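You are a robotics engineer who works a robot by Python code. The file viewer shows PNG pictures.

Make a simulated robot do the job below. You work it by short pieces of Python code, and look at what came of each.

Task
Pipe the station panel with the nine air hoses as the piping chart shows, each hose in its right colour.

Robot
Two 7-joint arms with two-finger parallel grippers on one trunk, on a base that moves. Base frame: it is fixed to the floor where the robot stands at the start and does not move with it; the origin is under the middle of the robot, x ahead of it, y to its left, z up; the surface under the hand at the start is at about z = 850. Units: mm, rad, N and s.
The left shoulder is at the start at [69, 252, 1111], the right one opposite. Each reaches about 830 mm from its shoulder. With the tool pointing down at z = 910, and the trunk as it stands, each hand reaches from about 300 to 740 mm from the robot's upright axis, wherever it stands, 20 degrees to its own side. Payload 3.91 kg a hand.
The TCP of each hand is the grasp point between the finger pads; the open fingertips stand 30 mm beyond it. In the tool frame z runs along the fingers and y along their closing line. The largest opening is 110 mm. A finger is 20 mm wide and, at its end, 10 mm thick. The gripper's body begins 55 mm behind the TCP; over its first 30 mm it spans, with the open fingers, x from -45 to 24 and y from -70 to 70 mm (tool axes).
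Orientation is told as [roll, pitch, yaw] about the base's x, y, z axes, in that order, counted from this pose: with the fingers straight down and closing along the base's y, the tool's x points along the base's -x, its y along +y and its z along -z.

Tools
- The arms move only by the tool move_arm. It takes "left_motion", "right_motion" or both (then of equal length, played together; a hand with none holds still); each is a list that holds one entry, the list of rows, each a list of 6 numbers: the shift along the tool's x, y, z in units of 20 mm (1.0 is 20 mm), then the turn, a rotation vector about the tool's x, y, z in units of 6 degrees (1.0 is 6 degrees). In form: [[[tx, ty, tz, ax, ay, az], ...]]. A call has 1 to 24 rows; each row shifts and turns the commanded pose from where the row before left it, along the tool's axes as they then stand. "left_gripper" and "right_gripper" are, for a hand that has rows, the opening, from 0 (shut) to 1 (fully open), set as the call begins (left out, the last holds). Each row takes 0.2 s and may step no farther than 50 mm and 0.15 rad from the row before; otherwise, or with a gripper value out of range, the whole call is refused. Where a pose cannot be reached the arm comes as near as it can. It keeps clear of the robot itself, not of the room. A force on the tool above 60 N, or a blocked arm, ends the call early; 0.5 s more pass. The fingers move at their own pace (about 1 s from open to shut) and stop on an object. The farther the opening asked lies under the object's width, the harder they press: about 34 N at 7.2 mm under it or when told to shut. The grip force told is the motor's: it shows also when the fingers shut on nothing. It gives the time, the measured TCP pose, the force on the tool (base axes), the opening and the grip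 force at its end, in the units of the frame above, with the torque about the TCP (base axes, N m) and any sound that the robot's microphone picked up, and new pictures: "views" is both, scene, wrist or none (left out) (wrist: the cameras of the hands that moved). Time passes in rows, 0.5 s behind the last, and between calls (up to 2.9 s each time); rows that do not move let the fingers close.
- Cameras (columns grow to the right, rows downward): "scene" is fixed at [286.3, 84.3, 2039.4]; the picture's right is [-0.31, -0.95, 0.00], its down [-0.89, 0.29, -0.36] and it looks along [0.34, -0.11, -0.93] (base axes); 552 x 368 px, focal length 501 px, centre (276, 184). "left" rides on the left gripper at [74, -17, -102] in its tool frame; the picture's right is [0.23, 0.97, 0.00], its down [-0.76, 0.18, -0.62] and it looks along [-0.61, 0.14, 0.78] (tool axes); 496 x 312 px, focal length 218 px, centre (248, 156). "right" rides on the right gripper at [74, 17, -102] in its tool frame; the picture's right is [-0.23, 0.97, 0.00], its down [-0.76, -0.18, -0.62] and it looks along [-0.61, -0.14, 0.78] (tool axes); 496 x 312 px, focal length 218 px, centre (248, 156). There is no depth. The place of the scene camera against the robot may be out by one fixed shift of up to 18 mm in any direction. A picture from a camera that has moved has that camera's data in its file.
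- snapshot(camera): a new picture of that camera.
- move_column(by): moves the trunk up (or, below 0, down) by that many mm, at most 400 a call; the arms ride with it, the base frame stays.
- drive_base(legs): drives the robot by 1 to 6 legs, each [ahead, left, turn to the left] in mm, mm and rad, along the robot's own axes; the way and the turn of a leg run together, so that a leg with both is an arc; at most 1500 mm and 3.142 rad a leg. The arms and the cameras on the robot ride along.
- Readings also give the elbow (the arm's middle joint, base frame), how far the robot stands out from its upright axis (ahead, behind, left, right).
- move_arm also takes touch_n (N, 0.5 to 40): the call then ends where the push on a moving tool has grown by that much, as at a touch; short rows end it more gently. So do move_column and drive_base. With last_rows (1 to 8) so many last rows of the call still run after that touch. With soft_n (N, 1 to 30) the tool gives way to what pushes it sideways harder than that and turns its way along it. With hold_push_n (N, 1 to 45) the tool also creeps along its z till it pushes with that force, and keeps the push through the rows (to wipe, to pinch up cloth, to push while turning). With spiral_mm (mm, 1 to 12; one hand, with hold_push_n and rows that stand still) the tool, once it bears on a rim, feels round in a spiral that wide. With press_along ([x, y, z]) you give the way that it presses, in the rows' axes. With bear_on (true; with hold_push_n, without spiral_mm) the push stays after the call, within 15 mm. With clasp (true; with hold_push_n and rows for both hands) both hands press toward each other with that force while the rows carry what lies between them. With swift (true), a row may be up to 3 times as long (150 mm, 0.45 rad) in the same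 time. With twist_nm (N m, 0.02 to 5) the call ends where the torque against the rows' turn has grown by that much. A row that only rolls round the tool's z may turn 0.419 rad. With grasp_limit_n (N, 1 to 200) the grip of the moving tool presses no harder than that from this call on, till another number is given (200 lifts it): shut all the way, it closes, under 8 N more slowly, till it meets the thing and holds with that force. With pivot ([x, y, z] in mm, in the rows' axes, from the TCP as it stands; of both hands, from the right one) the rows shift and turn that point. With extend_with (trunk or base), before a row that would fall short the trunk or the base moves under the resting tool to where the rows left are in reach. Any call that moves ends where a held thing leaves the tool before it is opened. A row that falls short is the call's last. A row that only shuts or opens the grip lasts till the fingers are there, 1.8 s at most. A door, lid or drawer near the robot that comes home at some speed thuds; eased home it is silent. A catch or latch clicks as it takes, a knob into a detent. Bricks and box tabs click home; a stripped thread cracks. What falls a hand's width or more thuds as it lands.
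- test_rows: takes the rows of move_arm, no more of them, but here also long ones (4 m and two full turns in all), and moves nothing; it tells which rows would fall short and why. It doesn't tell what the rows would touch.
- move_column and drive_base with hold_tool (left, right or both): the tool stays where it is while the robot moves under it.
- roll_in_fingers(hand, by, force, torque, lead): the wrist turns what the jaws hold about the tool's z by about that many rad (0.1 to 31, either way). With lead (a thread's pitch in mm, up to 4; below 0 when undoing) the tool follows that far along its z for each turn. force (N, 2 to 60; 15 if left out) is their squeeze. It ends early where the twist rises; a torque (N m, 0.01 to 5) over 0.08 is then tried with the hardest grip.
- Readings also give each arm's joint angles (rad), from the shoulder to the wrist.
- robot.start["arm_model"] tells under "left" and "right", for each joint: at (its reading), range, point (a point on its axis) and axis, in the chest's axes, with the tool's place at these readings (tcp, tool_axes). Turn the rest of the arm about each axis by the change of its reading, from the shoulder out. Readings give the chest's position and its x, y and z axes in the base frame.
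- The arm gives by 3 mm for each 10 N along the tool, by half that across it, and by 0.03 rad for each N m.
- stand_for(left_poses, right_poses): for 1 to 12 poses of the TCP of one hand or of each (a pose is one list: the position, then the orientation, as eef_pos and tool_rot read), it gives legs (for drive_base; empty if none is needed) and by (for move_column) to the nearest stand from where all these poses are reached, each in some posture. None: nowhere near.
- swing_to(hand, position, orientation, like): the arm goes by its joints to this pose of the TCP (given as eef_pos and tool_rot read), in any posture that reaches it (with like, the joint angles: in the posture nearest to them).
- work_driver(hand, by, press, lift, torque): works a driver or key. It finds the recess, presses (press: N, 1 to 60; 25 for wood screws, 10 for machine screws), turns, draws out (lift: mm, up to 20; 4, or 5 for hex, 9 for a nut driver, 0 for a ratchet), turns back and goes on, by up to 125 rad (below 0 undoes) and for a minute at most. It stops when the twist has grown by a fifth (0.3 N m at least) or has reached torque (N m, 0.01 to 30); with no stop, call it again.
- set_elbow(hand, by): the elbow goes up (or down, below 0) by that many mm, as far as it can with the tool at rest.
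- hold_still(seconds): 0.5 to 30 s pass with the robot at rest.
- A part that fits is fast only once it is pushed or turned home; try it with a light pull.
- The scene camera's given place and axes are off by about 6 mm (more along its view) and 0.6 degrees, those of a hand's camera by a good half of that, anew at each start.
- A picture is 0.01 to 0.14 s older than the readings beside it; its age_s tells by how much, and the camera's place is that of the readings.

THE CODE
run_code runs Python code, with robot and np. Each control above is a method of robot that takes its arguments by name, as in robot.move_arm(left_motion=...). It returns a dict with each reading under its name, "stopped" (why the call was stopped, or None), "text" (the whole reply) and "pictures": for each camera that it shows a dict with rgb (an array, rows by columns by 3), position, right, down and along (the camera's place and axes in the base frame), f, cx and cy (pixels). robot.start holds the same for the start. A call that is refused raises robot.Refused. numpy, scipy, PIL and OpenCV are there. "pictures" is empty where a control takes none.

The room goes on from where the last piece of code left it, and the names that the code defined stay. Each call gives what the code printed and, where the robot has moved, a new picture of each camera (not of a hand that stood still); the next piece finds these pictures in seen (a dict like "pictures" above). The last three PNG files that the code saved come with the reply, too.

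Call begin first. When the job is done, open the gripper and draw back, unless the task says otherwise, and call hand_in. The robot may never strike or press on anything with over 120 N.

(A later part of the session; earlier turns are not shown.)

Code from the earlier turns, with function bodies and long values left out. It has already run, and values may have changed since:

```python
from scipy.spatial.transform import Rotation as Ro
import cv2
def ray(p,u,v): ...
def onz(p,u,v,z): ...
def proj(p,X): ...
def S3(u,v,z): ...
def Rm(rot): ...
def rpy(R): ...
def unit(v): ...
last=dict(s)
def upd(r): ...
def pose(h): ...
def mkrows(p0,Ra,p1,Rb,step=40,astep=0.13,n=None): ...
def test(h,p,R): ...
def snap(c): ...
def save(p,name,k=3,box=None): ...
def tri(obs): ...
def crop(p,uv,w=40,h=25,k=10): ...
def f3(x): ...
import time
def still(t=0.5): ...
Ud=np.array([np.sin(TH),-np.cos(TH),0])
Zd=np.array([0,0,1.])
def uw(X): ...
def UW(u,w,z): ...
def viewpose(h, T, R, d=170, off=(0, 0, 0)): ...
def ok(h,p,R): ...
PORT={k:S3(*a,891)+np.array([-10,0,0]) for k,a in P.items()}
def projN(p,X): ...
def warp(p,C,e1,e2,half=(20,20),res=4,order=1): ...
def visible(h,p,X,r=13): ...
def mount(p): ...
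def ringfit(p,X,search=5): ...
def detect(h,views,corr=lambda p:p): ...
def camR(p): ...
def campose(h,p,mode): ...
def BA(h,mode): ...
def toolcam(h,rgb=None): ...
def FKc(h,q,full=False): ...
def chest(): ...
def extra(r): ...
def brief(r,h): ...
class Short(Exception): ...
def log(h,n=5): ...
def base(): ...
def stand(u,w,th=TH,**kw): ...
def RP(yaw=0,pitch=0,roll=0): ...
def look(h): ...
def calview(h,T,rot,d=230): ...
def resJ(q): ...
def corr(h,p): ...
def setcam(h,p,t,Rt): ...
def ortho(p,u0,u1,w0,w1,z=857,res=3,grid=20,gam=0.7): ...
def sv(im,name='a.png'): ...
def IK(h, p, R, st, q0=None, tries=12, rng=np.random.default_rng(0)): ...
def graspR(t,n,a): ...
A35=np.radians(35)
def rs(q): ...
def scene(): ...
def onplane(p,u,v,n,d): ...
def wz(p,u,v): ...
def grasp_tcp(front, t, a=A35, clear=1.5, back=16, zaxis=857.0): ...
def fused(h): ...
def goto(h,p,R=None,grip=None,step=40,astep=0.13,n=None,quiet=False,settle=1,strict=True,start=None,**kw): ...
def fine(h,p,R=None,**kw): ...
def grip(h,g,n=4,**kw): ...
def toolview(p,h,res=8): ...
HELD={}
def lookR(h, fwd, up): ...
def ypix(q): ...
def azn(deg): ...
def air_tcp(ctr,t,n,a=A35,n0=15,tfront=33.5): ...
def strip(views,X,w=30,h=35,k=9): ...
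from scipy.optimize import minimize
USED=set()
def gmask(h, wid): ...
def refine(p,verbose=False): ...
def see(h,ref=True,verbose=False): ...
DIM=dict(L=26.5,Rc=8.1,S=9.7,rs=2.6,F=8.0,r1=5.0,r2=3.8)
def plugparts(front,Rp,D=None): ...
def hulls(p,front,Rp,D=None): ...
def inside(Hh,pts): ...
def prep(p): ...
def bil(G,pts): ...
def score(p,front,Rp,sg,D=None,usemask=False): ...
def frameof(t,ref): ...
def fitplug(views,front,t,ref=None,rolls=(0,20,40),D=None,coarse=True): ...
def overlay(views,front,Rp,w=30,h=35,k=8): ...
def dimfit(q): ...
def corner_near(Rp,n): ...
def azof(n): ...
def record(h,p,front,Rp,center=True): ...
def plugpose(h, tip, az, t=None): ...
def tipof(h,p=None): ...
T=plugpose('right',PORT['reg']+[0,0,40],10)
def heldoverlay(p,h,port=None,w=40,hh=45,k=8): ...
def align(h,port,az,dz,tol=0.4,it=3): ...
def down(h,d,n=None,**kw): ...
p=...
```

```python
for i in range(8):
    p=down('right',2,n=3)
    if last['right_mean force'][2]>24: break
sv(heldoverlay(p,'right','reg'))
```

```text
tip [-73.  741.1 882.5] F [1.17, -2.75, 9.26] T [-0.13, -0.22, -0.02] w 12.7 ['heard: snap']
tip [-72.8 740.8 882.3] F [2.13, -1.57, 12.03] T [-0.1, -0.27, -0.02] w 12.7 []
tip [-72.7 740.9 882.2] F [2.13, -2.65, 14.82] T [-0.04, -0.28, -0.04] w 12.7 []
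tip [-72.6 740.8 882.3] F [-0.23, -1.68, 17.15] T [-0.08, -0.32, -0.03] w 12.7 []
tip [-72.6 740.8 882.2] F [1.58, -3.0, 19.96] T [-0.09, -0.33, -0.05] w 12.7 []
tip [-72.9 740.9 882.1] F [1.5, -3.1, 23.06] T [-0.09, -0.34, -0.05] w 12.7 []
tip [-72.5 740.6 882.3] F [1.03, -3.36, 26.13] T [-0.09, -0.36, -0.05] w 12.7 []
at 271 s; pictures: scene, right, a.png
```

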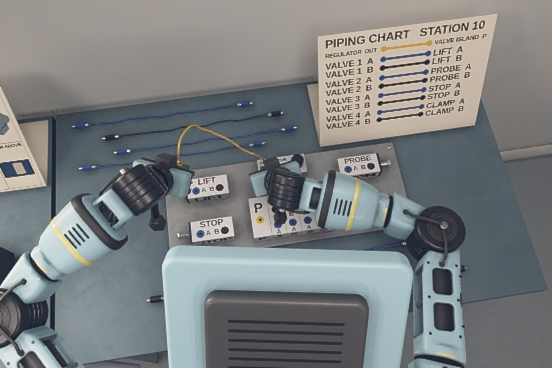

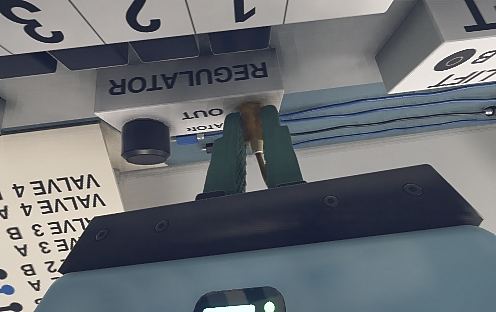

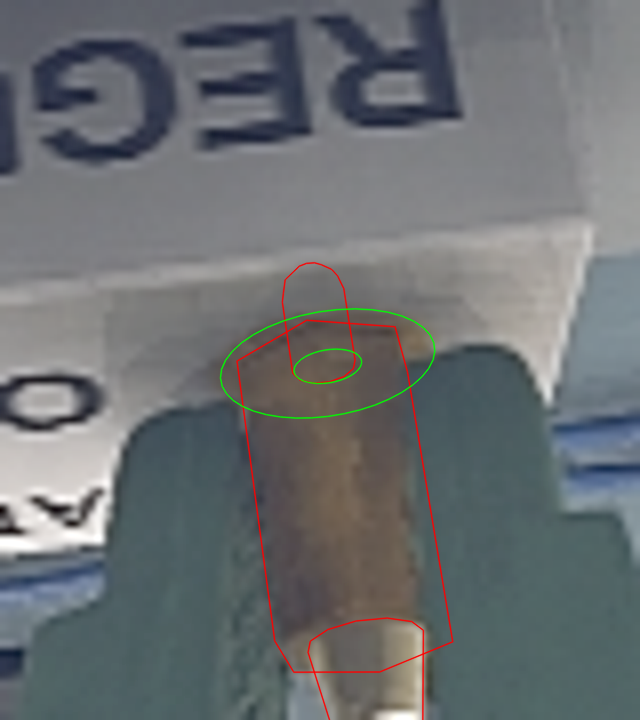

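```python
p=down('right',-17,n=8)
p=down('right',-5,n=3)
```

```text
tip [-73.3 741.3 881.9] F [0.98, 0.0, -0.3] T [-0.02, 0.0, 0.02] w 12.7 []
tip [-73.1 741.  890.3] F [1.19, -1.25, 1.92] T [-0.04, -0.09, -0.01] w 12.7 ['heard: pop']
at 276 s; pictures: scene, right
```

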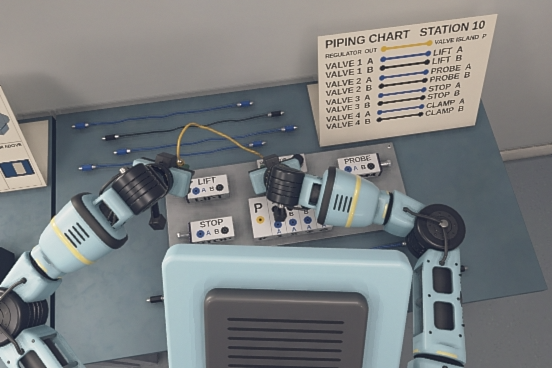

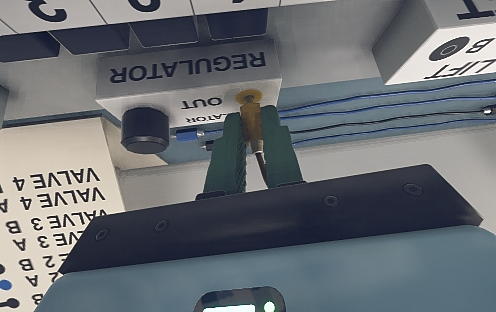

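```python
def down(h,d,n=None,**kw):
    t,R=pose(h); n=n or max(1,int(np.ceil(abs(d)/1.5))); v=R.T@np.array([0,0,-d/n])/20
    r=upd(robot.move_arm(**{h+'_motion':[[[float(x) for x in v]+[0.,0.,0.]]*n]},**kw)); ex=extra(r)
    r2=still(); p=see(h); p['ex']=ex+extra(r2); p['F']=np.array(last[h+'_mean force']); p['tip']=tipof(h,p)
    print('  d',d,'tip',uw(p['tip']),'F',uw(p['F']),'w',last[h+'_gripper_width'],[e[:40] for e in p['ex']]); return p
def pushhome(h,maxsteps=10,step=3):
    snapped=False
    for i in range(maxsteps):
        p=down(h,step,n=3)
        if any('snap' in e or 'click' in e for e in p['ex']): snapped=True
        if (snapped and p['F'][2]>11) or p['F'][2]>21: break
    return snapped,p
sn,p=pushhome('right'); print(sn)
if sn:
    p=down('right',-(p['F'][2]-4)*0.55,n=4)
```

```text
d 3 tip [-72.8 740.9 889. ] F [0.9 2.4 5.3] w 12.7 []
  d 3 tip [-73.  741.  887.4] F [1.  2.4 7.4] w 12.7 []
  d 3 tip [-72.9 740.8 886.5] F [ 1.8  2.3 10.7] w 12.7 []
  d 3 tip [-73.  741.2 882.3] F [2.6 2.  9.1] w 12.7 ['heard: snap']
  d 3 tip [-73.1 741.  882. ] F [ 1.9  2.5 13.8] w 12.7 []
True
  d -5.4175 tip [-72.8 740.8 882.2] F [0.3 2.5 5.2] w 12.7 []
at 284 s; pictures: scene, right
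```

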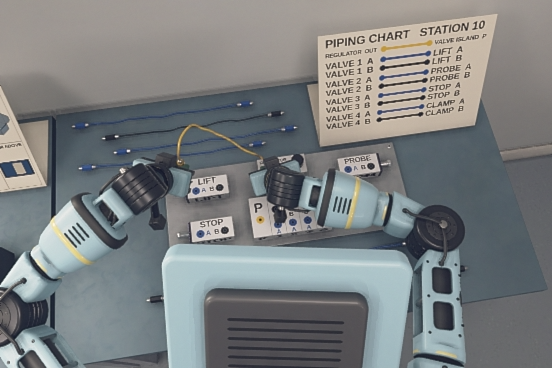

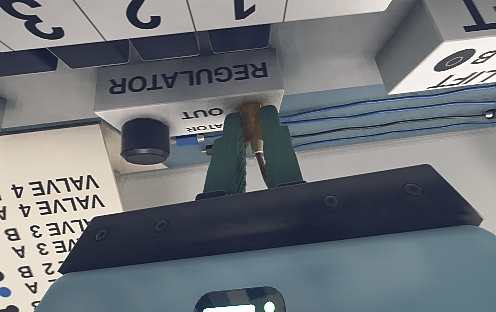

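```python
def release(h,port,back=55,g=0.22):
    grip(h,g,n=3)
    t,R=fused(h); n=unit([R[0,2],R[1,2],0])
    goto(h,t-n*22+[0,0,12],step=8,settle=0,quiet=True)
    goto(h,t-n*back*0.8+[0,0,back*0.6],step=15)
    USED.add(port); p=see(h); return p
def seatview(p,port,w=32,hh=36,k=8):
    fr=PORT[port]; Rp=frameof(-Zd,Ud)
    return overlay([p],fr,Rp,w,hh,k)
down('right',-1.5,n=2)
p=release('right','reg'); sv(seatview(p,'reg'))
```

```text
d -1.5 tip [-72.9 741.  882.3] F [0.3 2.8 1.7] w 12.7 []
right t=286 uwz [-70.  724.2 925.2] rot [-0.001 -0.605  0.017] F [0.45, -0.14, 0.14] w 24.5 gf 0.0 q [ 1.97  0.39 -1.52  1.57 -2.19  1.28 -2.06] 
right t=288 uwz [-61.6 680.8 955.9] rot [ 0.    -0.605  0.018] F [0.2, 0.1, -0.5] w 24.5 gf 0.0 q [ 2.02  0.46 -1.49  1.78 -2.16  1.38 -1.97]
at 289 s; pictures: scene, right, a.png
```

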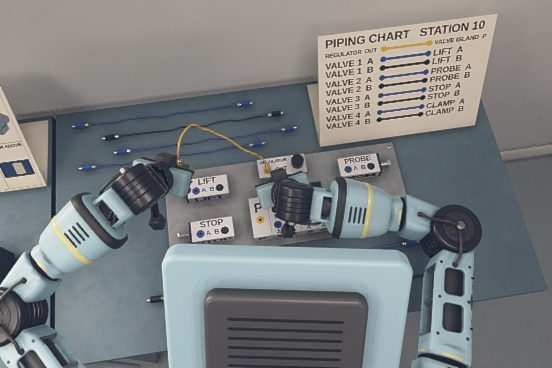

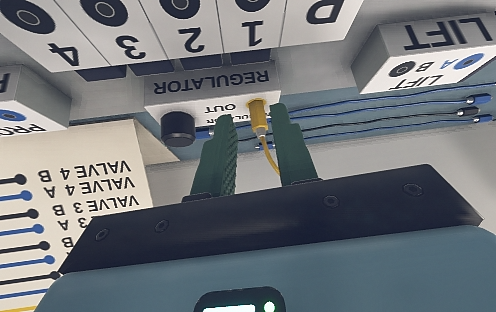

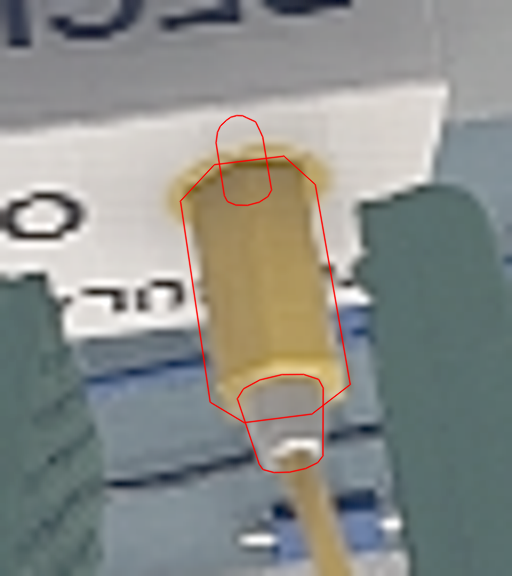

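```python
goto('right',UW(0,580,1040),step=30,settle=0,quiet=True)
goto('right',UW(230,520,1080),step=35)
T=plugpose('left',PORT['P']+[0,0,60],-15); print(test('left',*T)['text'])
goto('left',*T,step=20)
p=align('left','P',-15,6); sv(heldoverlay(p,'left','P'))
```

```text
right t=292 uwz [ 229.8  522.  1078.8] rot [ 0.002 -0.605  0.018] F [-0.2, -0.9, -0.2] w 24.5 gf 0.0 q [ 2.13  1.48 -1.16  2.32 -1.62  1.43 -2.47] 
every row is in reach
left t=295 uwz [-114.9  597.1  995.7] rot [ 0.001 -0.607 -0.428] F [-0.5, 0.5, 0.5] w 14.4 gf 34.2 q [ 2.13  0.31 -1.52  1.94  1.05 -1.5   1.38] 
tip error u,w,z [-0.  -0.8 -0.7]
at 297 s; pictures: scene, right, left, a.png
```

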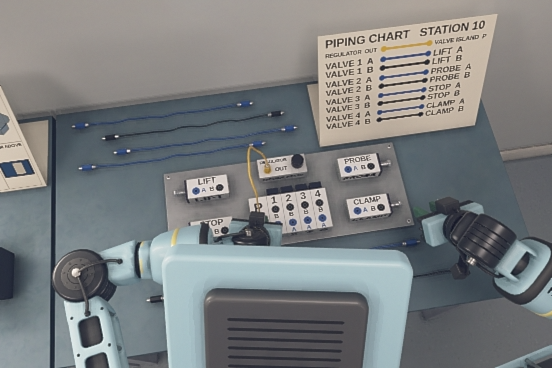

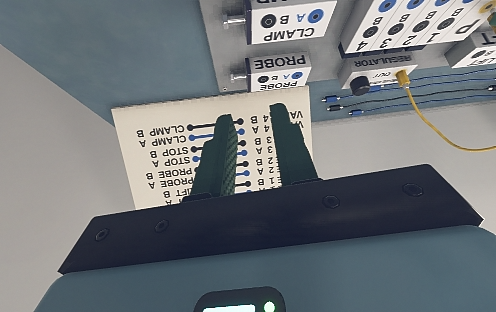

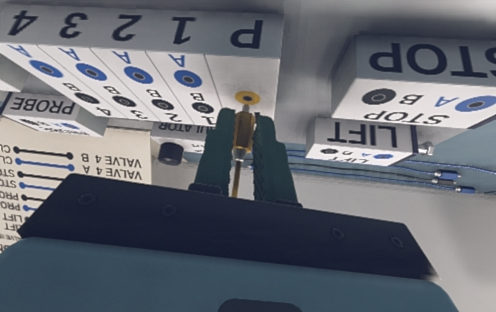

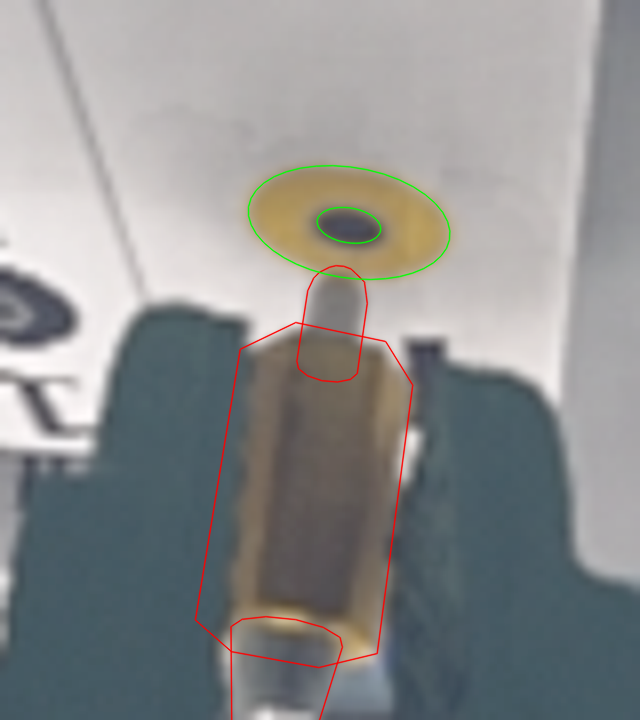

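```python
def insert(h,port,p):
    d=tipof(h,p)[2]-889.5
    p=down(h,d,n=6)
    if p['F'][2]>4.5 and p['tip'][2]>890.5: print('blocked at the rim'); return False,p
    sn,p=pushhome(h,step=3)
    if sn:
        for i in range(3):
            if p['F'][2]<3.5: break
            p=down(h,-(p['F'][2]-2.5)*0.45,n=3)
    return sn,p
sn,p=insert('left','P',p); im=heldoverlay(p,'left','P'); print(sn); sv(im)
```

```text
d 7.761077610041184 tip [-109.6  616.7  889.9] F [0.2 0.2 1.4] w 14.4 []
  d 3 tip [-109.6  616.7  888.3] F [0.9 1.9 5.1] w 14.4 []
  d 3 tip [-109.6  616.7  886.9] F [-0.4  0.   7.8] w 14.4 []
  d 3 tip [-109.6  616.7  885.8] F [-1.1  1.7 11.1] w 14.4 []
  d 3 tip [-109.5  616.8  881.8] F [-0.4  1.4  8.8] w 14.4 ['heard: snap']
  d 3 tip [-109.5  616.9  881.7] F [-1.   1.6 15.5] w 14.4 []
  d -5.8545 tip [-109.5  616.8  881.6] F [0.  2.  5.8] w 14.4 []
  d -1.4714999999999998 tip [-109.5  616.8  881.7] F [0.5 2.8 0.5] w 14.4 []
True
at 308 s; pictures: scene, left, a.png
```

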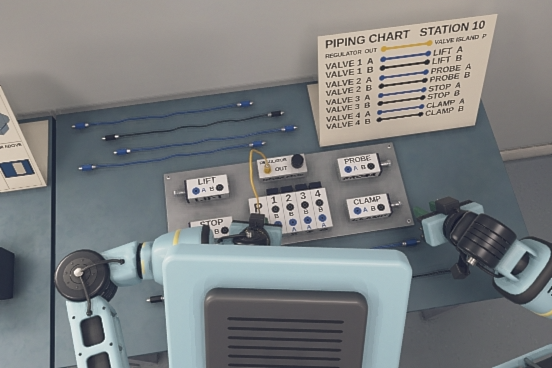

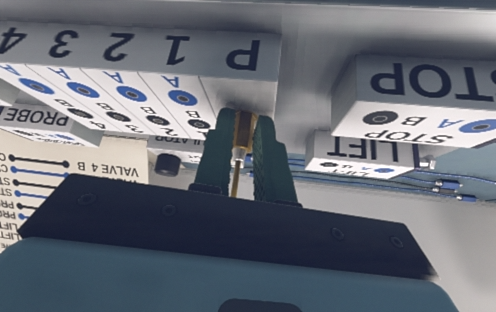

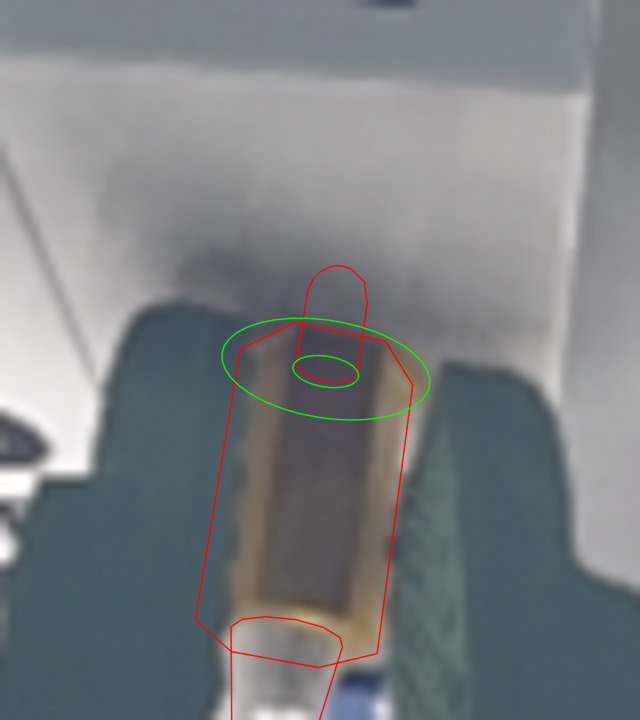

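```python
p=release('left','P'); a=seatview(p,'P')
goto('left',UW(-200,520,1030),step=25,settle=0,quiet=True)
goto('left',UW(-380,520,1080),step=35)
still(2); save(scene(),'b.png',4,(130,80,430,280)); save(see('right'),'c.png',2); sv(a)
```

```text
left t=309 uwz [-114.9  596.2  925.4] rot [ 0.001 -0.604 -0.417] F [0.6, -0.16, 0.55] w 24.5 gf 0.1 q [ 2.05  0.3  -1.63  1.95  0.92 -1.43  1.46] 
left t=312 uwz [-125.6  553.7  958.3] rot [ 0.002 -0.604 -0.416] F [-0.5, 0.4, 0.0] w 24.5 gf 0.1 q [ 2.1   0.33 -1.58  2.11  0.98 -1.53  1.54] 
left t=315 uwz [-380.1  519.2 1080.5] rot [ 0.001 -0.604 -0.42 ] F [-0.7, 0.7, -0.1] w 24.5 gf 0.1 q [ 2.2   1.2  -1.25  2.42  1.44 -1.49  0.97]
at 317 s; pictures: scene, left, b.png, c.png, a.png
```

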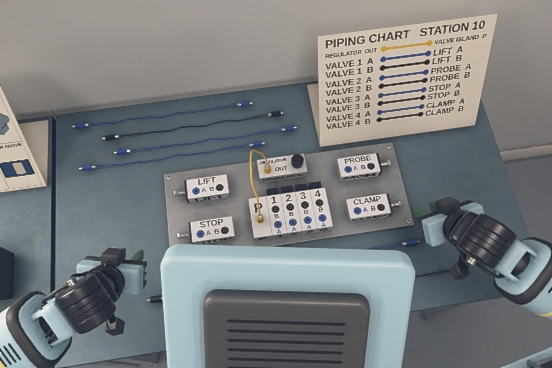

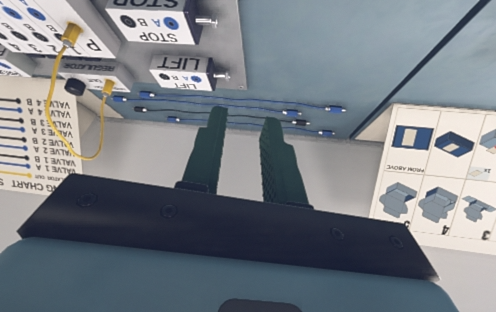

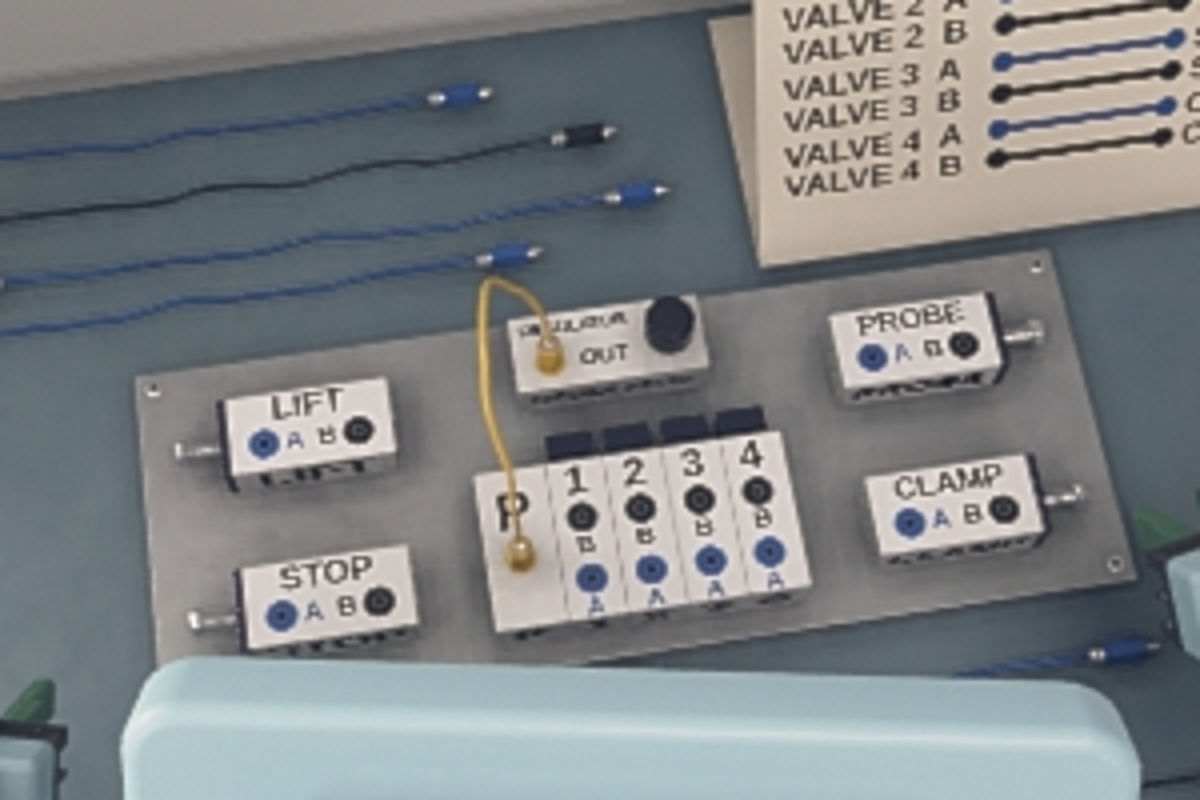

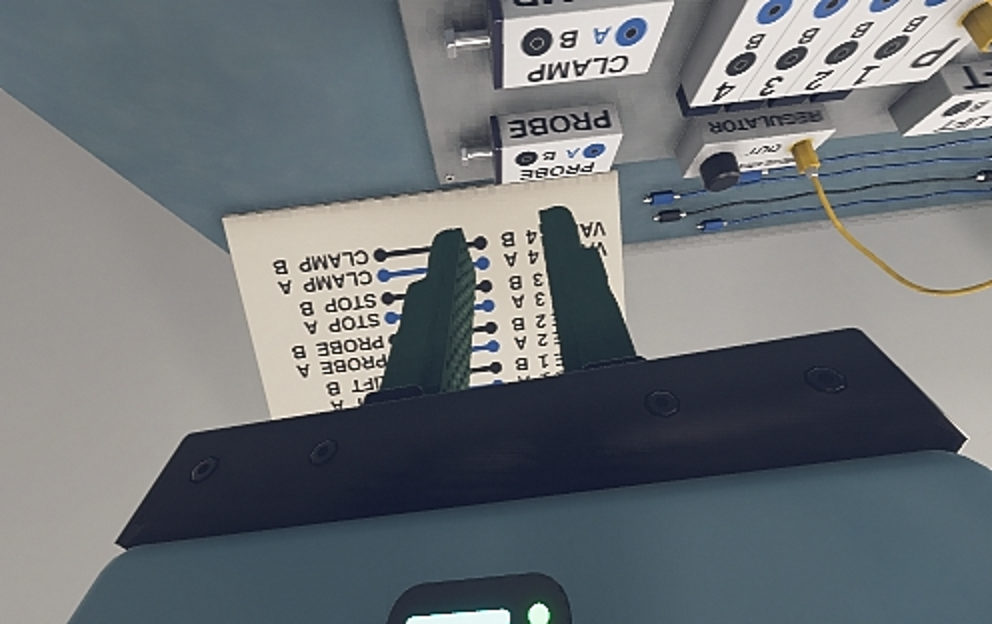

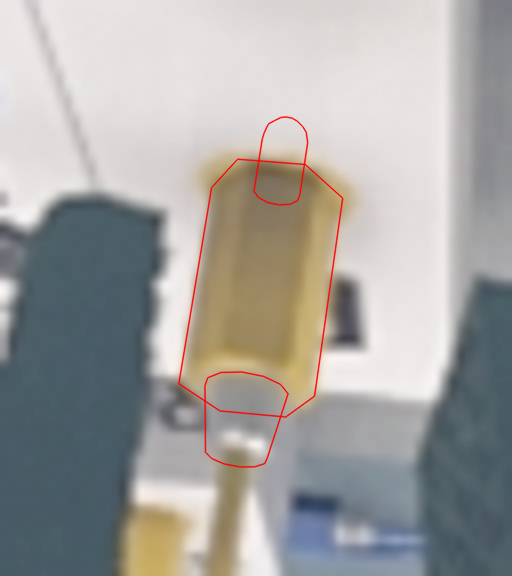

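```python
DIM.update(L=25.7)
def fit_table(p,front,t,rng=7):
    prep(p); t=unit([t[0],t[1],0]); s_=np.cross(Zd,t); f0=np.array([front[0],front[1],857.])
    def mk(q):
        a=q[2]/15; tt=np.cos(a)*t+np.sin(a)*s_; return f0-13*t+q[0]*t+q[1]*s_+13*tt,frameof(tt,np.cross(Zd,tt))
    g=[(score(p,*mk([a,b,0]),1.6,None,True),a,b) for a in np.arange(-rng,rng+.1,2) for b in np.arange(-rng,rng+.1,2)]
    best=None
    for sc_,a,b in sorted(g,reverse=True)[:4]:
        q=np.array([a,b,0.])
        for sg,st in ((1.6,1.),(0.6,.5)):
            f=minimize(lambda q:-score(p,*mk(q),sg,None,True),q,method='Nelder-Mead',options=dict(initial_simplex=np.r_[[q],q+st*np.eye(3)],xatol=0.03,fatol=1e-3)); q=f.x
        if best is None or f.fun<best.fun: best=f
    fr,Rp=mk(best.x); print('table fit',uw(fr),'dir',uw(Rp[:,2]*100),'score %.2f'%-best.fun); return fr,Rp
def hover(h,front,t,dz=50):
    tcp,R=grasp_tcp(front,t,back=17); tt=test(h,tcp+[0,0,dz],R)['text']
    if not tt.startswith('every'): print(tt); raise Short('hover')
    goto(h,tcp+[0,0,dz],R,grip=0.5); still(); p=see(h); fr,Rp=fit_table(p,front,t); return p,fr,Rp
stand(-30,10)
goto('left',UW(-150,450,1020),RP(0.9,0.3))
p,fr,Rp=hover('left',UW(75,473,857),Ud); sv(overlay([p],fr,Rp,40,40))
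```

```text
base [-29.6  13.3   0. ] 0.001 
left t=322 uwz [-150.1  450.2 1019.1] rot [0.002 0.301 0.742] F [0.2, -1.0, 0.4] w 24.5 gf 0.2 q [ 2.12  0.67 -1.35  1.89  1.94 -1.63  2.17] 
left t=324 uwz [ 40.2 472.5 927.4] rot [0.003 0.967 1.41 ] F [-0.3, -0.4, 0.0] w 55.3 gf 0.1 q [ 1.73  0.47 -1.39  1.85  1.57 -0.74  2.79] 
table fit [ 77.7 469.6 857. ] dir [100.   -2.9   0. ] score 5.21
at 324 s; pictures: scene, right, left, a.png
```

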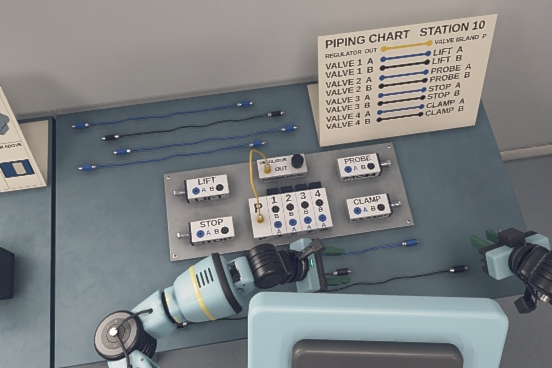

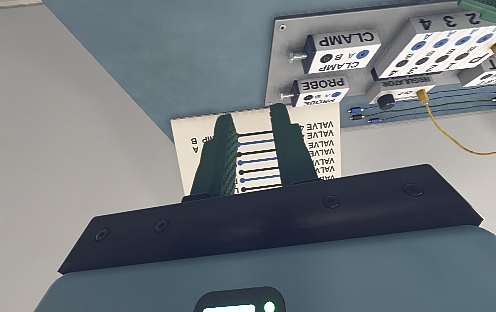

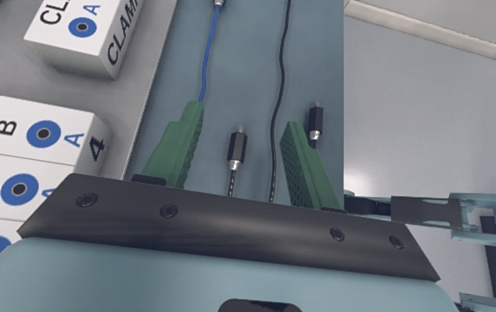

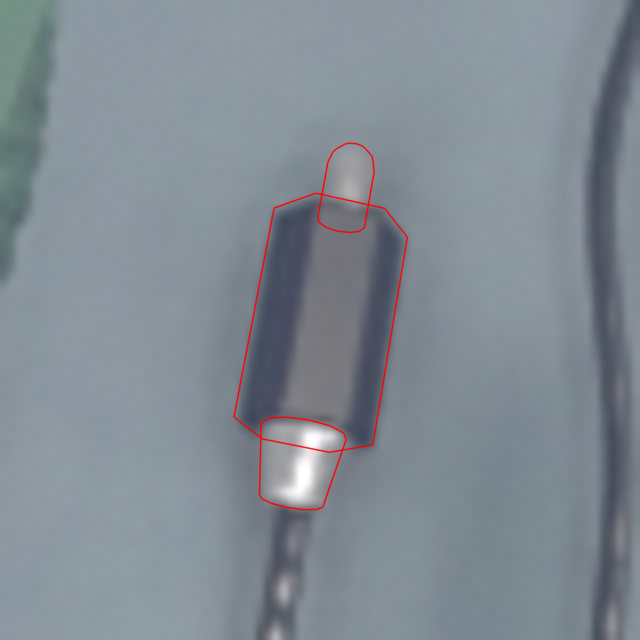

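```python
def pickup(h,fr,Rp,g=0.23):
    t=Rp[:,2]; tcp,R=grasp_tcp(fr,t,back=17)
    fine(h,tcp+[0,0,17],R,grip=g,quiet=True)
    p=see(h); 
    e=p['tcp']-tcp
    if np.linalg.norm(e[:2])>0.8: fine(h,tcp+[0,0,15],R,quiet=True)
    r=fine(h,tcp+[0,0,-0.3],R,touch_n=4,n=4,settle=0,quiet=True)
    grip(h,0,n=5); p1=see(h); print('offset from plan',uw(p1['tcp']-tcp))
    record(h,p1,fr,Rp)
    goto(h,p1['tcp']+[0,0,35],n=4); p2=see(h)
    return heldoverlay(p2,h,None,36,40)
sv(pickup('left',fr,Rp))
```

```text
left t=328 uwz [ 45.2 469.1 877.1] rot [-1.000e-03  9.580e-01  1.383e+00] F [-0.03, 0.2, 0.21] w 14.5 gf 34.1 q [ 1.66  0.45 -1.44  1.8   1.56 -0.69  2.69] 
offset from plan [ 0.4 -1.5  0. ]
left front [ 2.9  0.2 38.2] a 35.1
left t=330 uwz [ 44.1 468.8 913.3] rot [1.000e-03 9.590e-01 1.382e+00] F [0.3, 1.0, -0.9] w 14.5 gf 33.6 q [ 1.72  0.46 -1.4   1.84  1.58 -0.74  2.75]
at 330 s; pictures: scene, left, a.png
```

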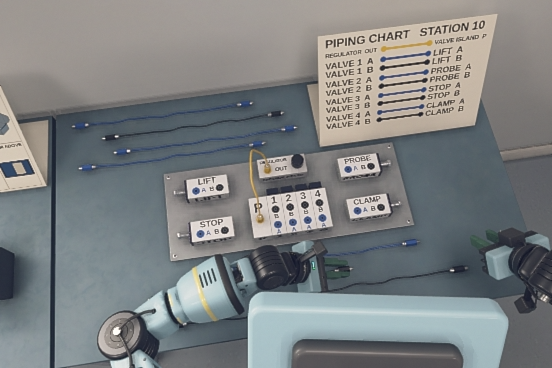

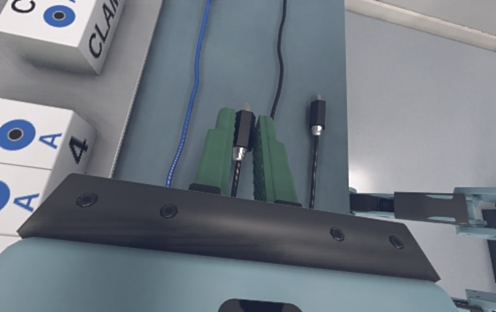

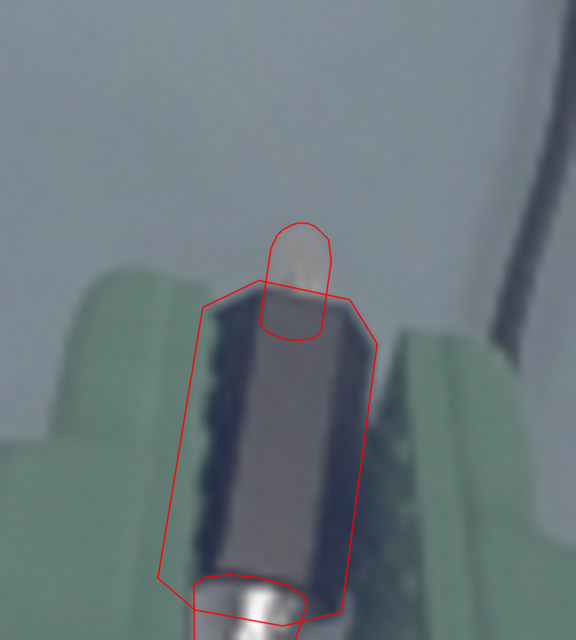

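```python
Rl=graspR(Ud,-Zd,A35)
goto('left',UW(-40,475,1080),Rl,step=25,settle=0,quiet=True)
goto('left',UW(-230,480,1290),step=25,settle=0,quiet=True)
goto('left',UW(-290,485,1370),step=15)
print(test('left',UW(0,530,1400),Rl)['text'])
goto('left',UW(0,530,1400),step=12)
Xg=UW(-46,530,1400-365-60)
tcp,R=air_tcp(Xg,-Zd,azn(40)); print(test('right',tcp-azn(40)*70,R)['text'])
goto('right',tcp-azn(40)*70,R,grip=1)
still(8); p=see('right'); print(proj(p,Xg)); save(p,'a.png',2)
```

```text
left t=337 uwz [-289.6  486.4 1369.3] rot [-0.007  0.961  1.407] F [0.2, -0.1, -0.1] w 14.5 gf 33.9 q [ 2.47  0.76 -0.91  1.15  2.34 -1.84  2.58] 
every row is in reach
left t=343 uwz [   0.   529.  1398.4] rot [-0.007  0.961  1.409] F [-0.5, 0.3, -0.6] w 14.5 gf 34.0 q [ 2.6   0.13 -1.03  0.82  2.16 -1.53  2.65] 
every row is in reach
right t=346 uwz [  7.6 463.7 996.9] rot [ 0.007 -0.609  0.538] F [-0.1, -0.4, 0.9] w 109.9 gf 0.2 q [ 2.01  0.59 -1.36  2.23 -1.99  1.38 -2.19] 
[262.47173583 152.9828136 ]
at 355 s; pictures: scene, right, left, a.png
```

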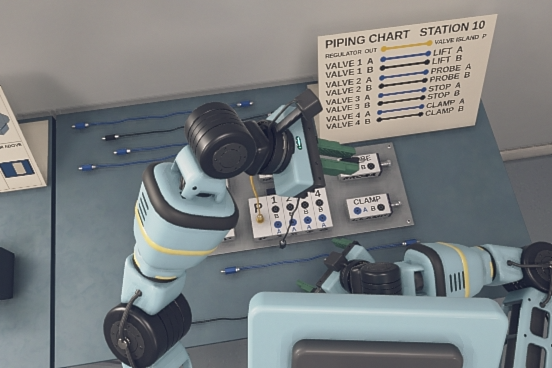

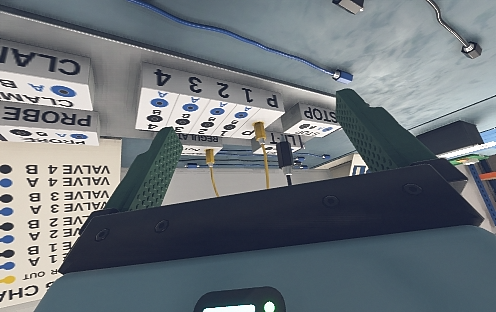

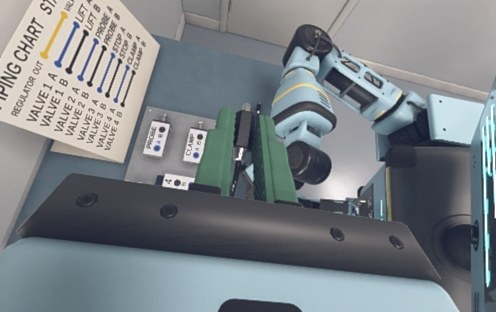

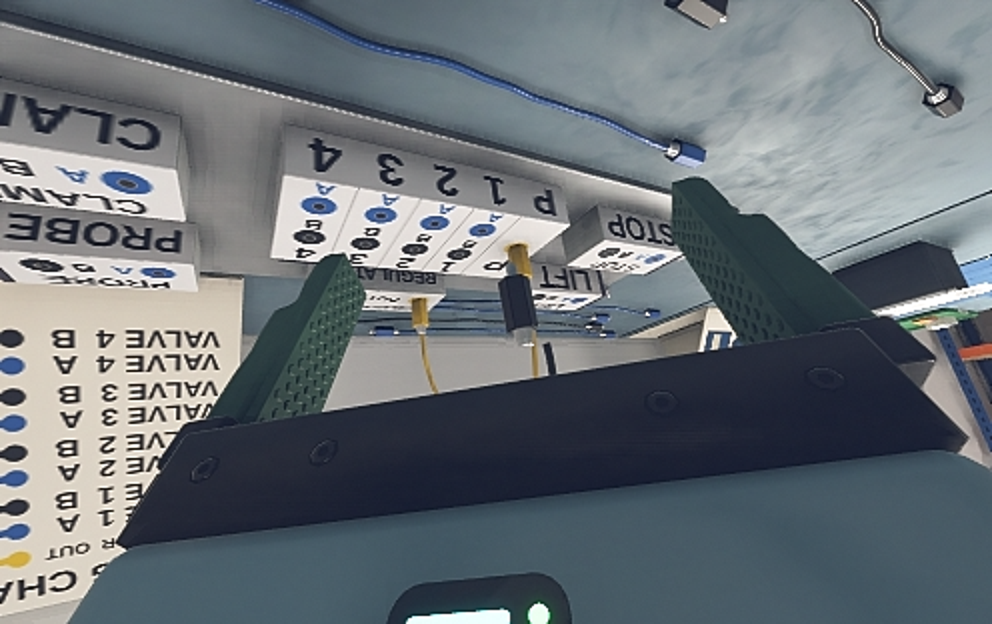

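```python
def wait_still(h,X,maxit=10):
    for i in range(maxit):
        a=see(h,ref=False); u,v=np.round(proj(a,X)).astype(int); ds=[]
        def roi(p): return cv2.GaussianBlur(p['rgb'].astype(np.float32),(0,0),1.0)[max(0,v-30):v+25,max(0,u-45):u+45]
        for k in range(2):
            still(0.5); b=see(h,ref=False); ra,rb=roi(a),roi(b); ds.append(np.sort(np.abs(ra-rb*ra.mean()/rb.mean()).max(2).ravel())[-20])
        if max(ds)<7: print('still after',i,np.round(ds,1)); return b
        still(4)
    print('not still',ds); return b
def search_hang(views,X,r=24,rz=15):
    for p in views: prep(p)
    F=frameof(-Zd,Ud); best=[]
    for a in np.arange(-r,r+1,3):
        for b in np.arange(-r,r+1,3):
            for c in np.arange(-rz,rz+1,5):
                fr=X+[a,b,c]-13*Zd; best.append((sum(score(p,fr,F,1.6) for p in views),a,b,c))
    best.sort(reverse=True); return [X+np.array(b[1:]) for b in best[:3]]
def orbit(h,X,azs=(50,25,0),off=55):
    V=[]
    for az in azs:
        tcp,R=air_tcp(X,-Zd,azn(az)); tcp=tcp-azn(az)*off
        goto(h,tcp,R,grip=1,quiet=True,settle=3); V.append(see(h))
    return V
p=wait_still('right',Xg)
AV=orbit('right',Xg,off=65)
t0=time.time(); c=search_hang(AV,Xg); print([uw(x) for x in c],time.time()-t0)
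fr,Rp,sc_=fitplug(AV,c[0]-13*Zd,-Zd); print(uw(fr),Rp[:,2],sc_); sv(overlay(AV,fr,Rp))
```

```text
still after 4 [6.8 4.4]
[array([-43.5, 533.4, 970. ]), array([-39.6, 528. , 975. ]), array([-43. , 530.5, 975. ])] 2.699664831161499
[-41.3 531.5 960.7] [ 0.0238481  -0.03796602 -0.99899442] 6.359753242456772
at 385 s; pictures: scene, right, a.png
```

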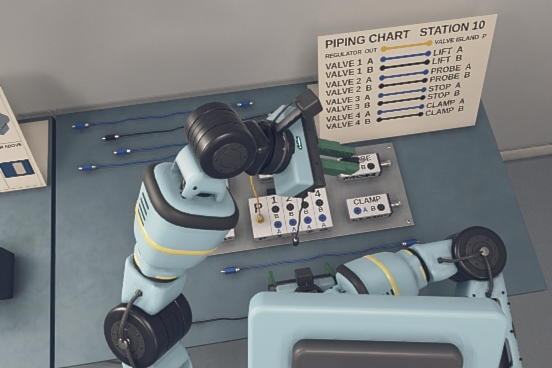

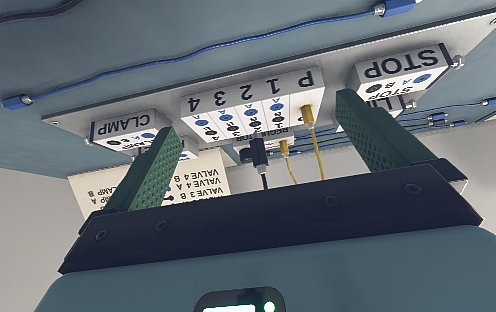

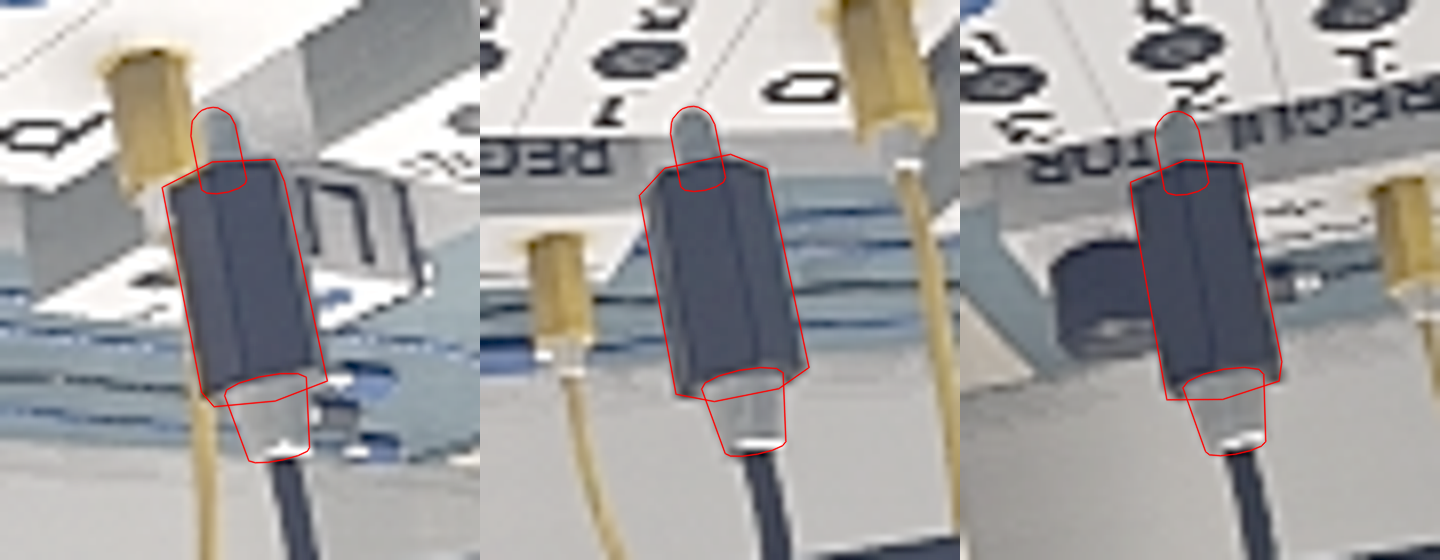

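```python
def airgrasp(h,fr,Rp,az=15,n0=15):
    n=corner_near(Rp,azn(az)); print('az',azof(n).round(1))
    tcp,R=air_tcp(fr-13.25*Rp[:,2],Rp[:,2],n,n0=n0)
    fine(h,tcp-n*35,R,grip=0.3,quiet=True)
    fine(h,tcp,R,step=10,quiet=True,settle=2)
    pa=see(h); print('offset',uw(pa['tcp']-tcp))
    a=overlay([pa],fr,Rp,36,42)
    grip(h,0,n=5); pb=see(h); record(h,pb,fr,Rp)
    return np.hstack([a,heldoverlay(pb,h,None,36,42)])
sv(airgrasp('right',fr,Rp))
```

```text
az -8.4
offset [0.  0.5 0.1]
right t=390 uwz [-44.6 515.5 992.4] rot [-0.036 -0.645 -0.287] F [0.0, -0.14, -0.12] w 12.6 gf 33.3 q [ 2.25  0.15 -1.65  1.85 -2.03  1.67 -1.32] 
right front [ 7.4  0.4 36. ] a 35.0
at 390 s; pictures: scene, right, a.png
```

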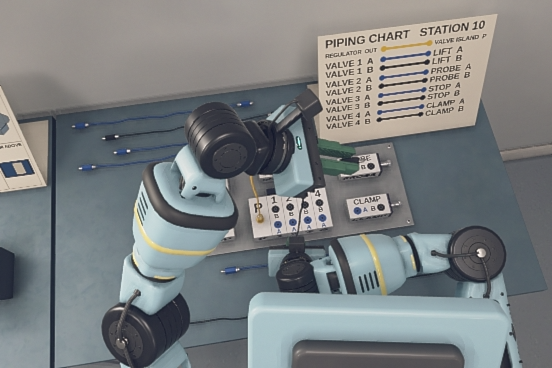

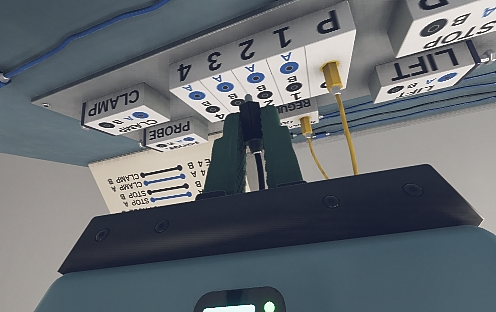

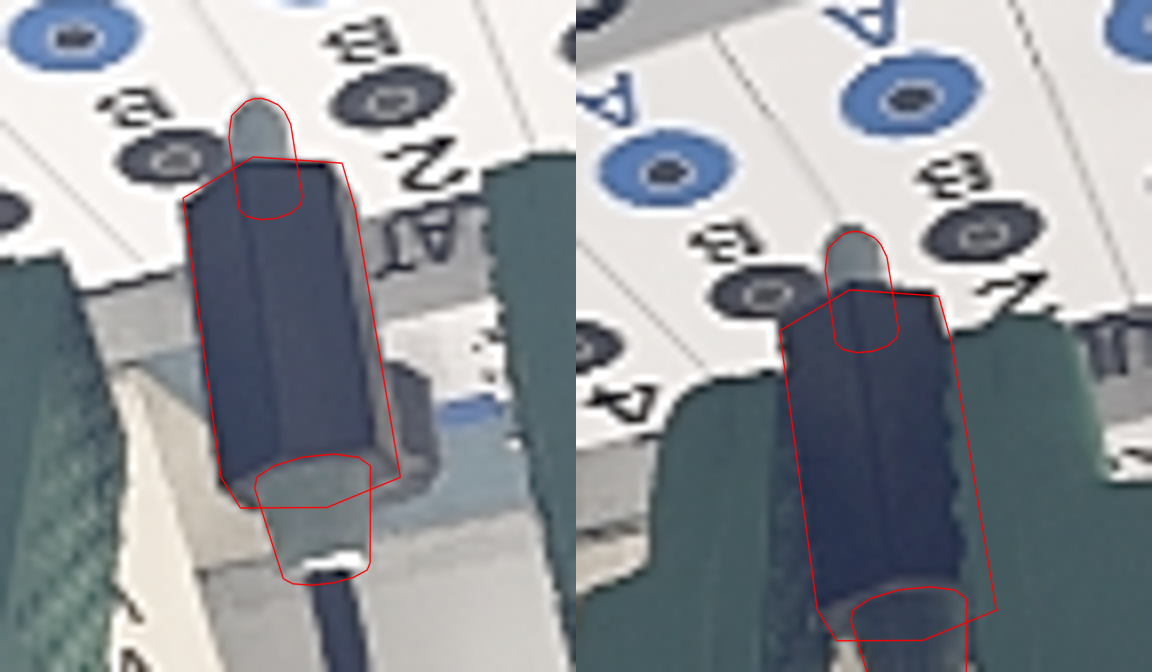

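```python
def span():
    f=[]
    for h in ('left','right'):
        t,R=fused(h); H=HELD[h]; f.append(t+R@(H['front']-34*H['t']))
    return round(float(np.linalg.norm(f[0]-f[1])))
def ptip(h,tip,az,**kw):
    T=plugpose(h,tip,az); tt=test(h,*T)['text']
    if not tt.startswith('every'): print(tt); raise Short('test')
    kw.setdefault('step',20); kw.setdefault('astep',0.09); kw.setdefault('quiet',True)
    r=goto(h,*T,**kw); print(h,'tip',uw(tipof(h)),'az',az,'q',np.round(last[h+'_joint angles'],2)); return r
goto('left',UW(-170,560,1240),step=20,quiet=True); print(span())
ptip('right',UW(-10,530,1000),15)
ptip('left',UW(-200,580,1130),-20); print(span())
stand(-100,45); print(span())
ptip('right',PORT['1B']+[0,0,50],12); print(span())
p=align('right','1B',12,6); sv(heldoverlay(p,'right','1B'))
```

```text
263
right tip [ -12.4  530.2 1002.3] az 15 q [ 2.31  0.41 -1.55  2.   -1.92  1.44 -1.78]
left tip [-200.7  581.2 1130.2] az -20 q [ 2.29  0.74 -1.17  1.83  1.44 -1.61  0.74]
234
base [-103.4   47.3    0. ] -0.001 
234
right tip [-68.2 638.6 942.8] az 12 q [ 2.19  0.4  -1.63  1.78 -2.04  1.31 -1.9 ]
279
tip error u,w,z [ 0.1 -0.4 -0.9]
at 405 s; pictures: scene, right, left, a.png
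```

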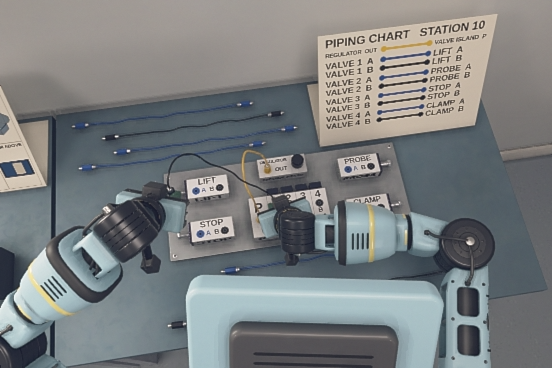

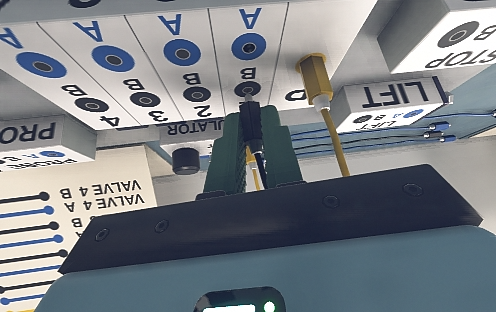

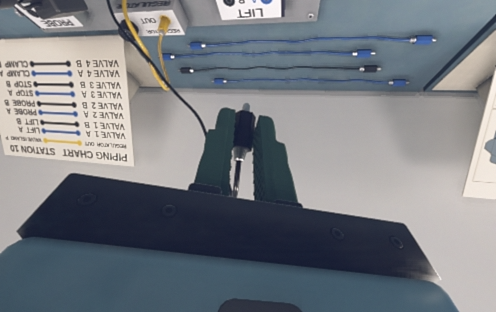

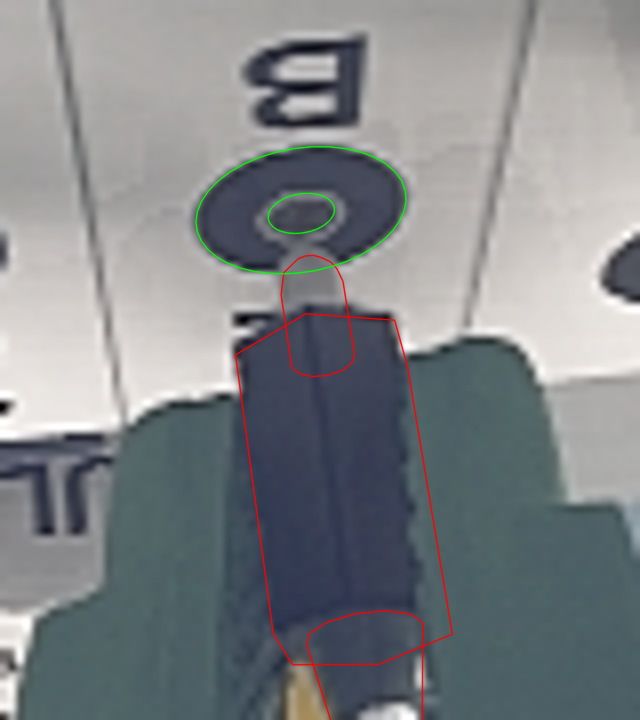

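```python
sn,p=insert('right','1B',p); print(sn)
if sn:
    p=release('right','1B'); sv(seatview(p,'1B'))
    goto('right',UW(0,520,1020),step=25,settle=0,quiet=True)
    goto('right',UW(220,480,1060),step=35)
```

```text
d 7.62289960425278 tip [-68.3 637.6 890.9] F [-0.1  0.5  1. ] w 12.5 []
  d 3 tip [-68.3 637.7 890.7] F [ 0.  -0.   6.2] w 12.5 []
  d 3 tip [-68.3 637.7 890.6] F [ 1.2 -0.9 11.1] w 12.5 []
  d 3 tip [-68.4 637.8 890.5] F [ 1.4 -0.2 15.9] w 12.5 []
  d 3 tip [-68.5 638.  890.4] F [ 1.9 -1.2 20.9] w 12.5 []
  d 3 tip [-68.7 638.2 890.3] F [ 2.1  0.8 26.1] w 12.5 []
False
at 413 s; pictures: scene, right
```

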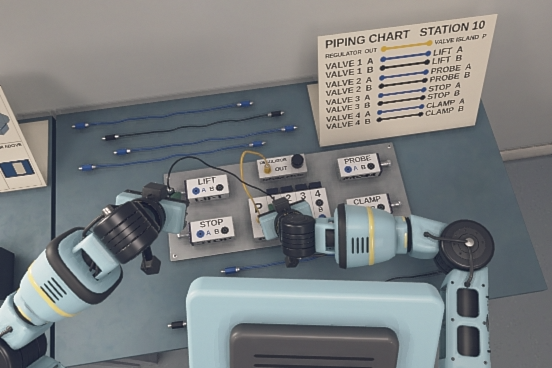

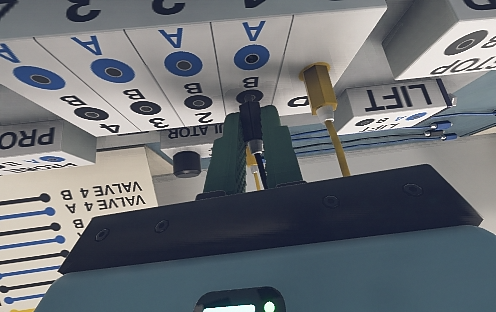

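```python
a=heldoverlay(p,'right','1B',22,26,14)
p=down('right',-13,n=6)
b=heldoverlay(p,'right','1B',22,26,14)
im,_=crop(p,proj(p,p['tcp']+p['R']@HELD['right']['front']),22,26,14)
sv(np.hstack([a,b,np.array(im.point(lambda x:int(255*(x/255)**0.6)))]))
```

```text
d -13 tip [-68.8 638.5 890.5] F [-1.7  0.9  2.9] w 12.5 []
at 415 s; pictures: scene, a.png
```

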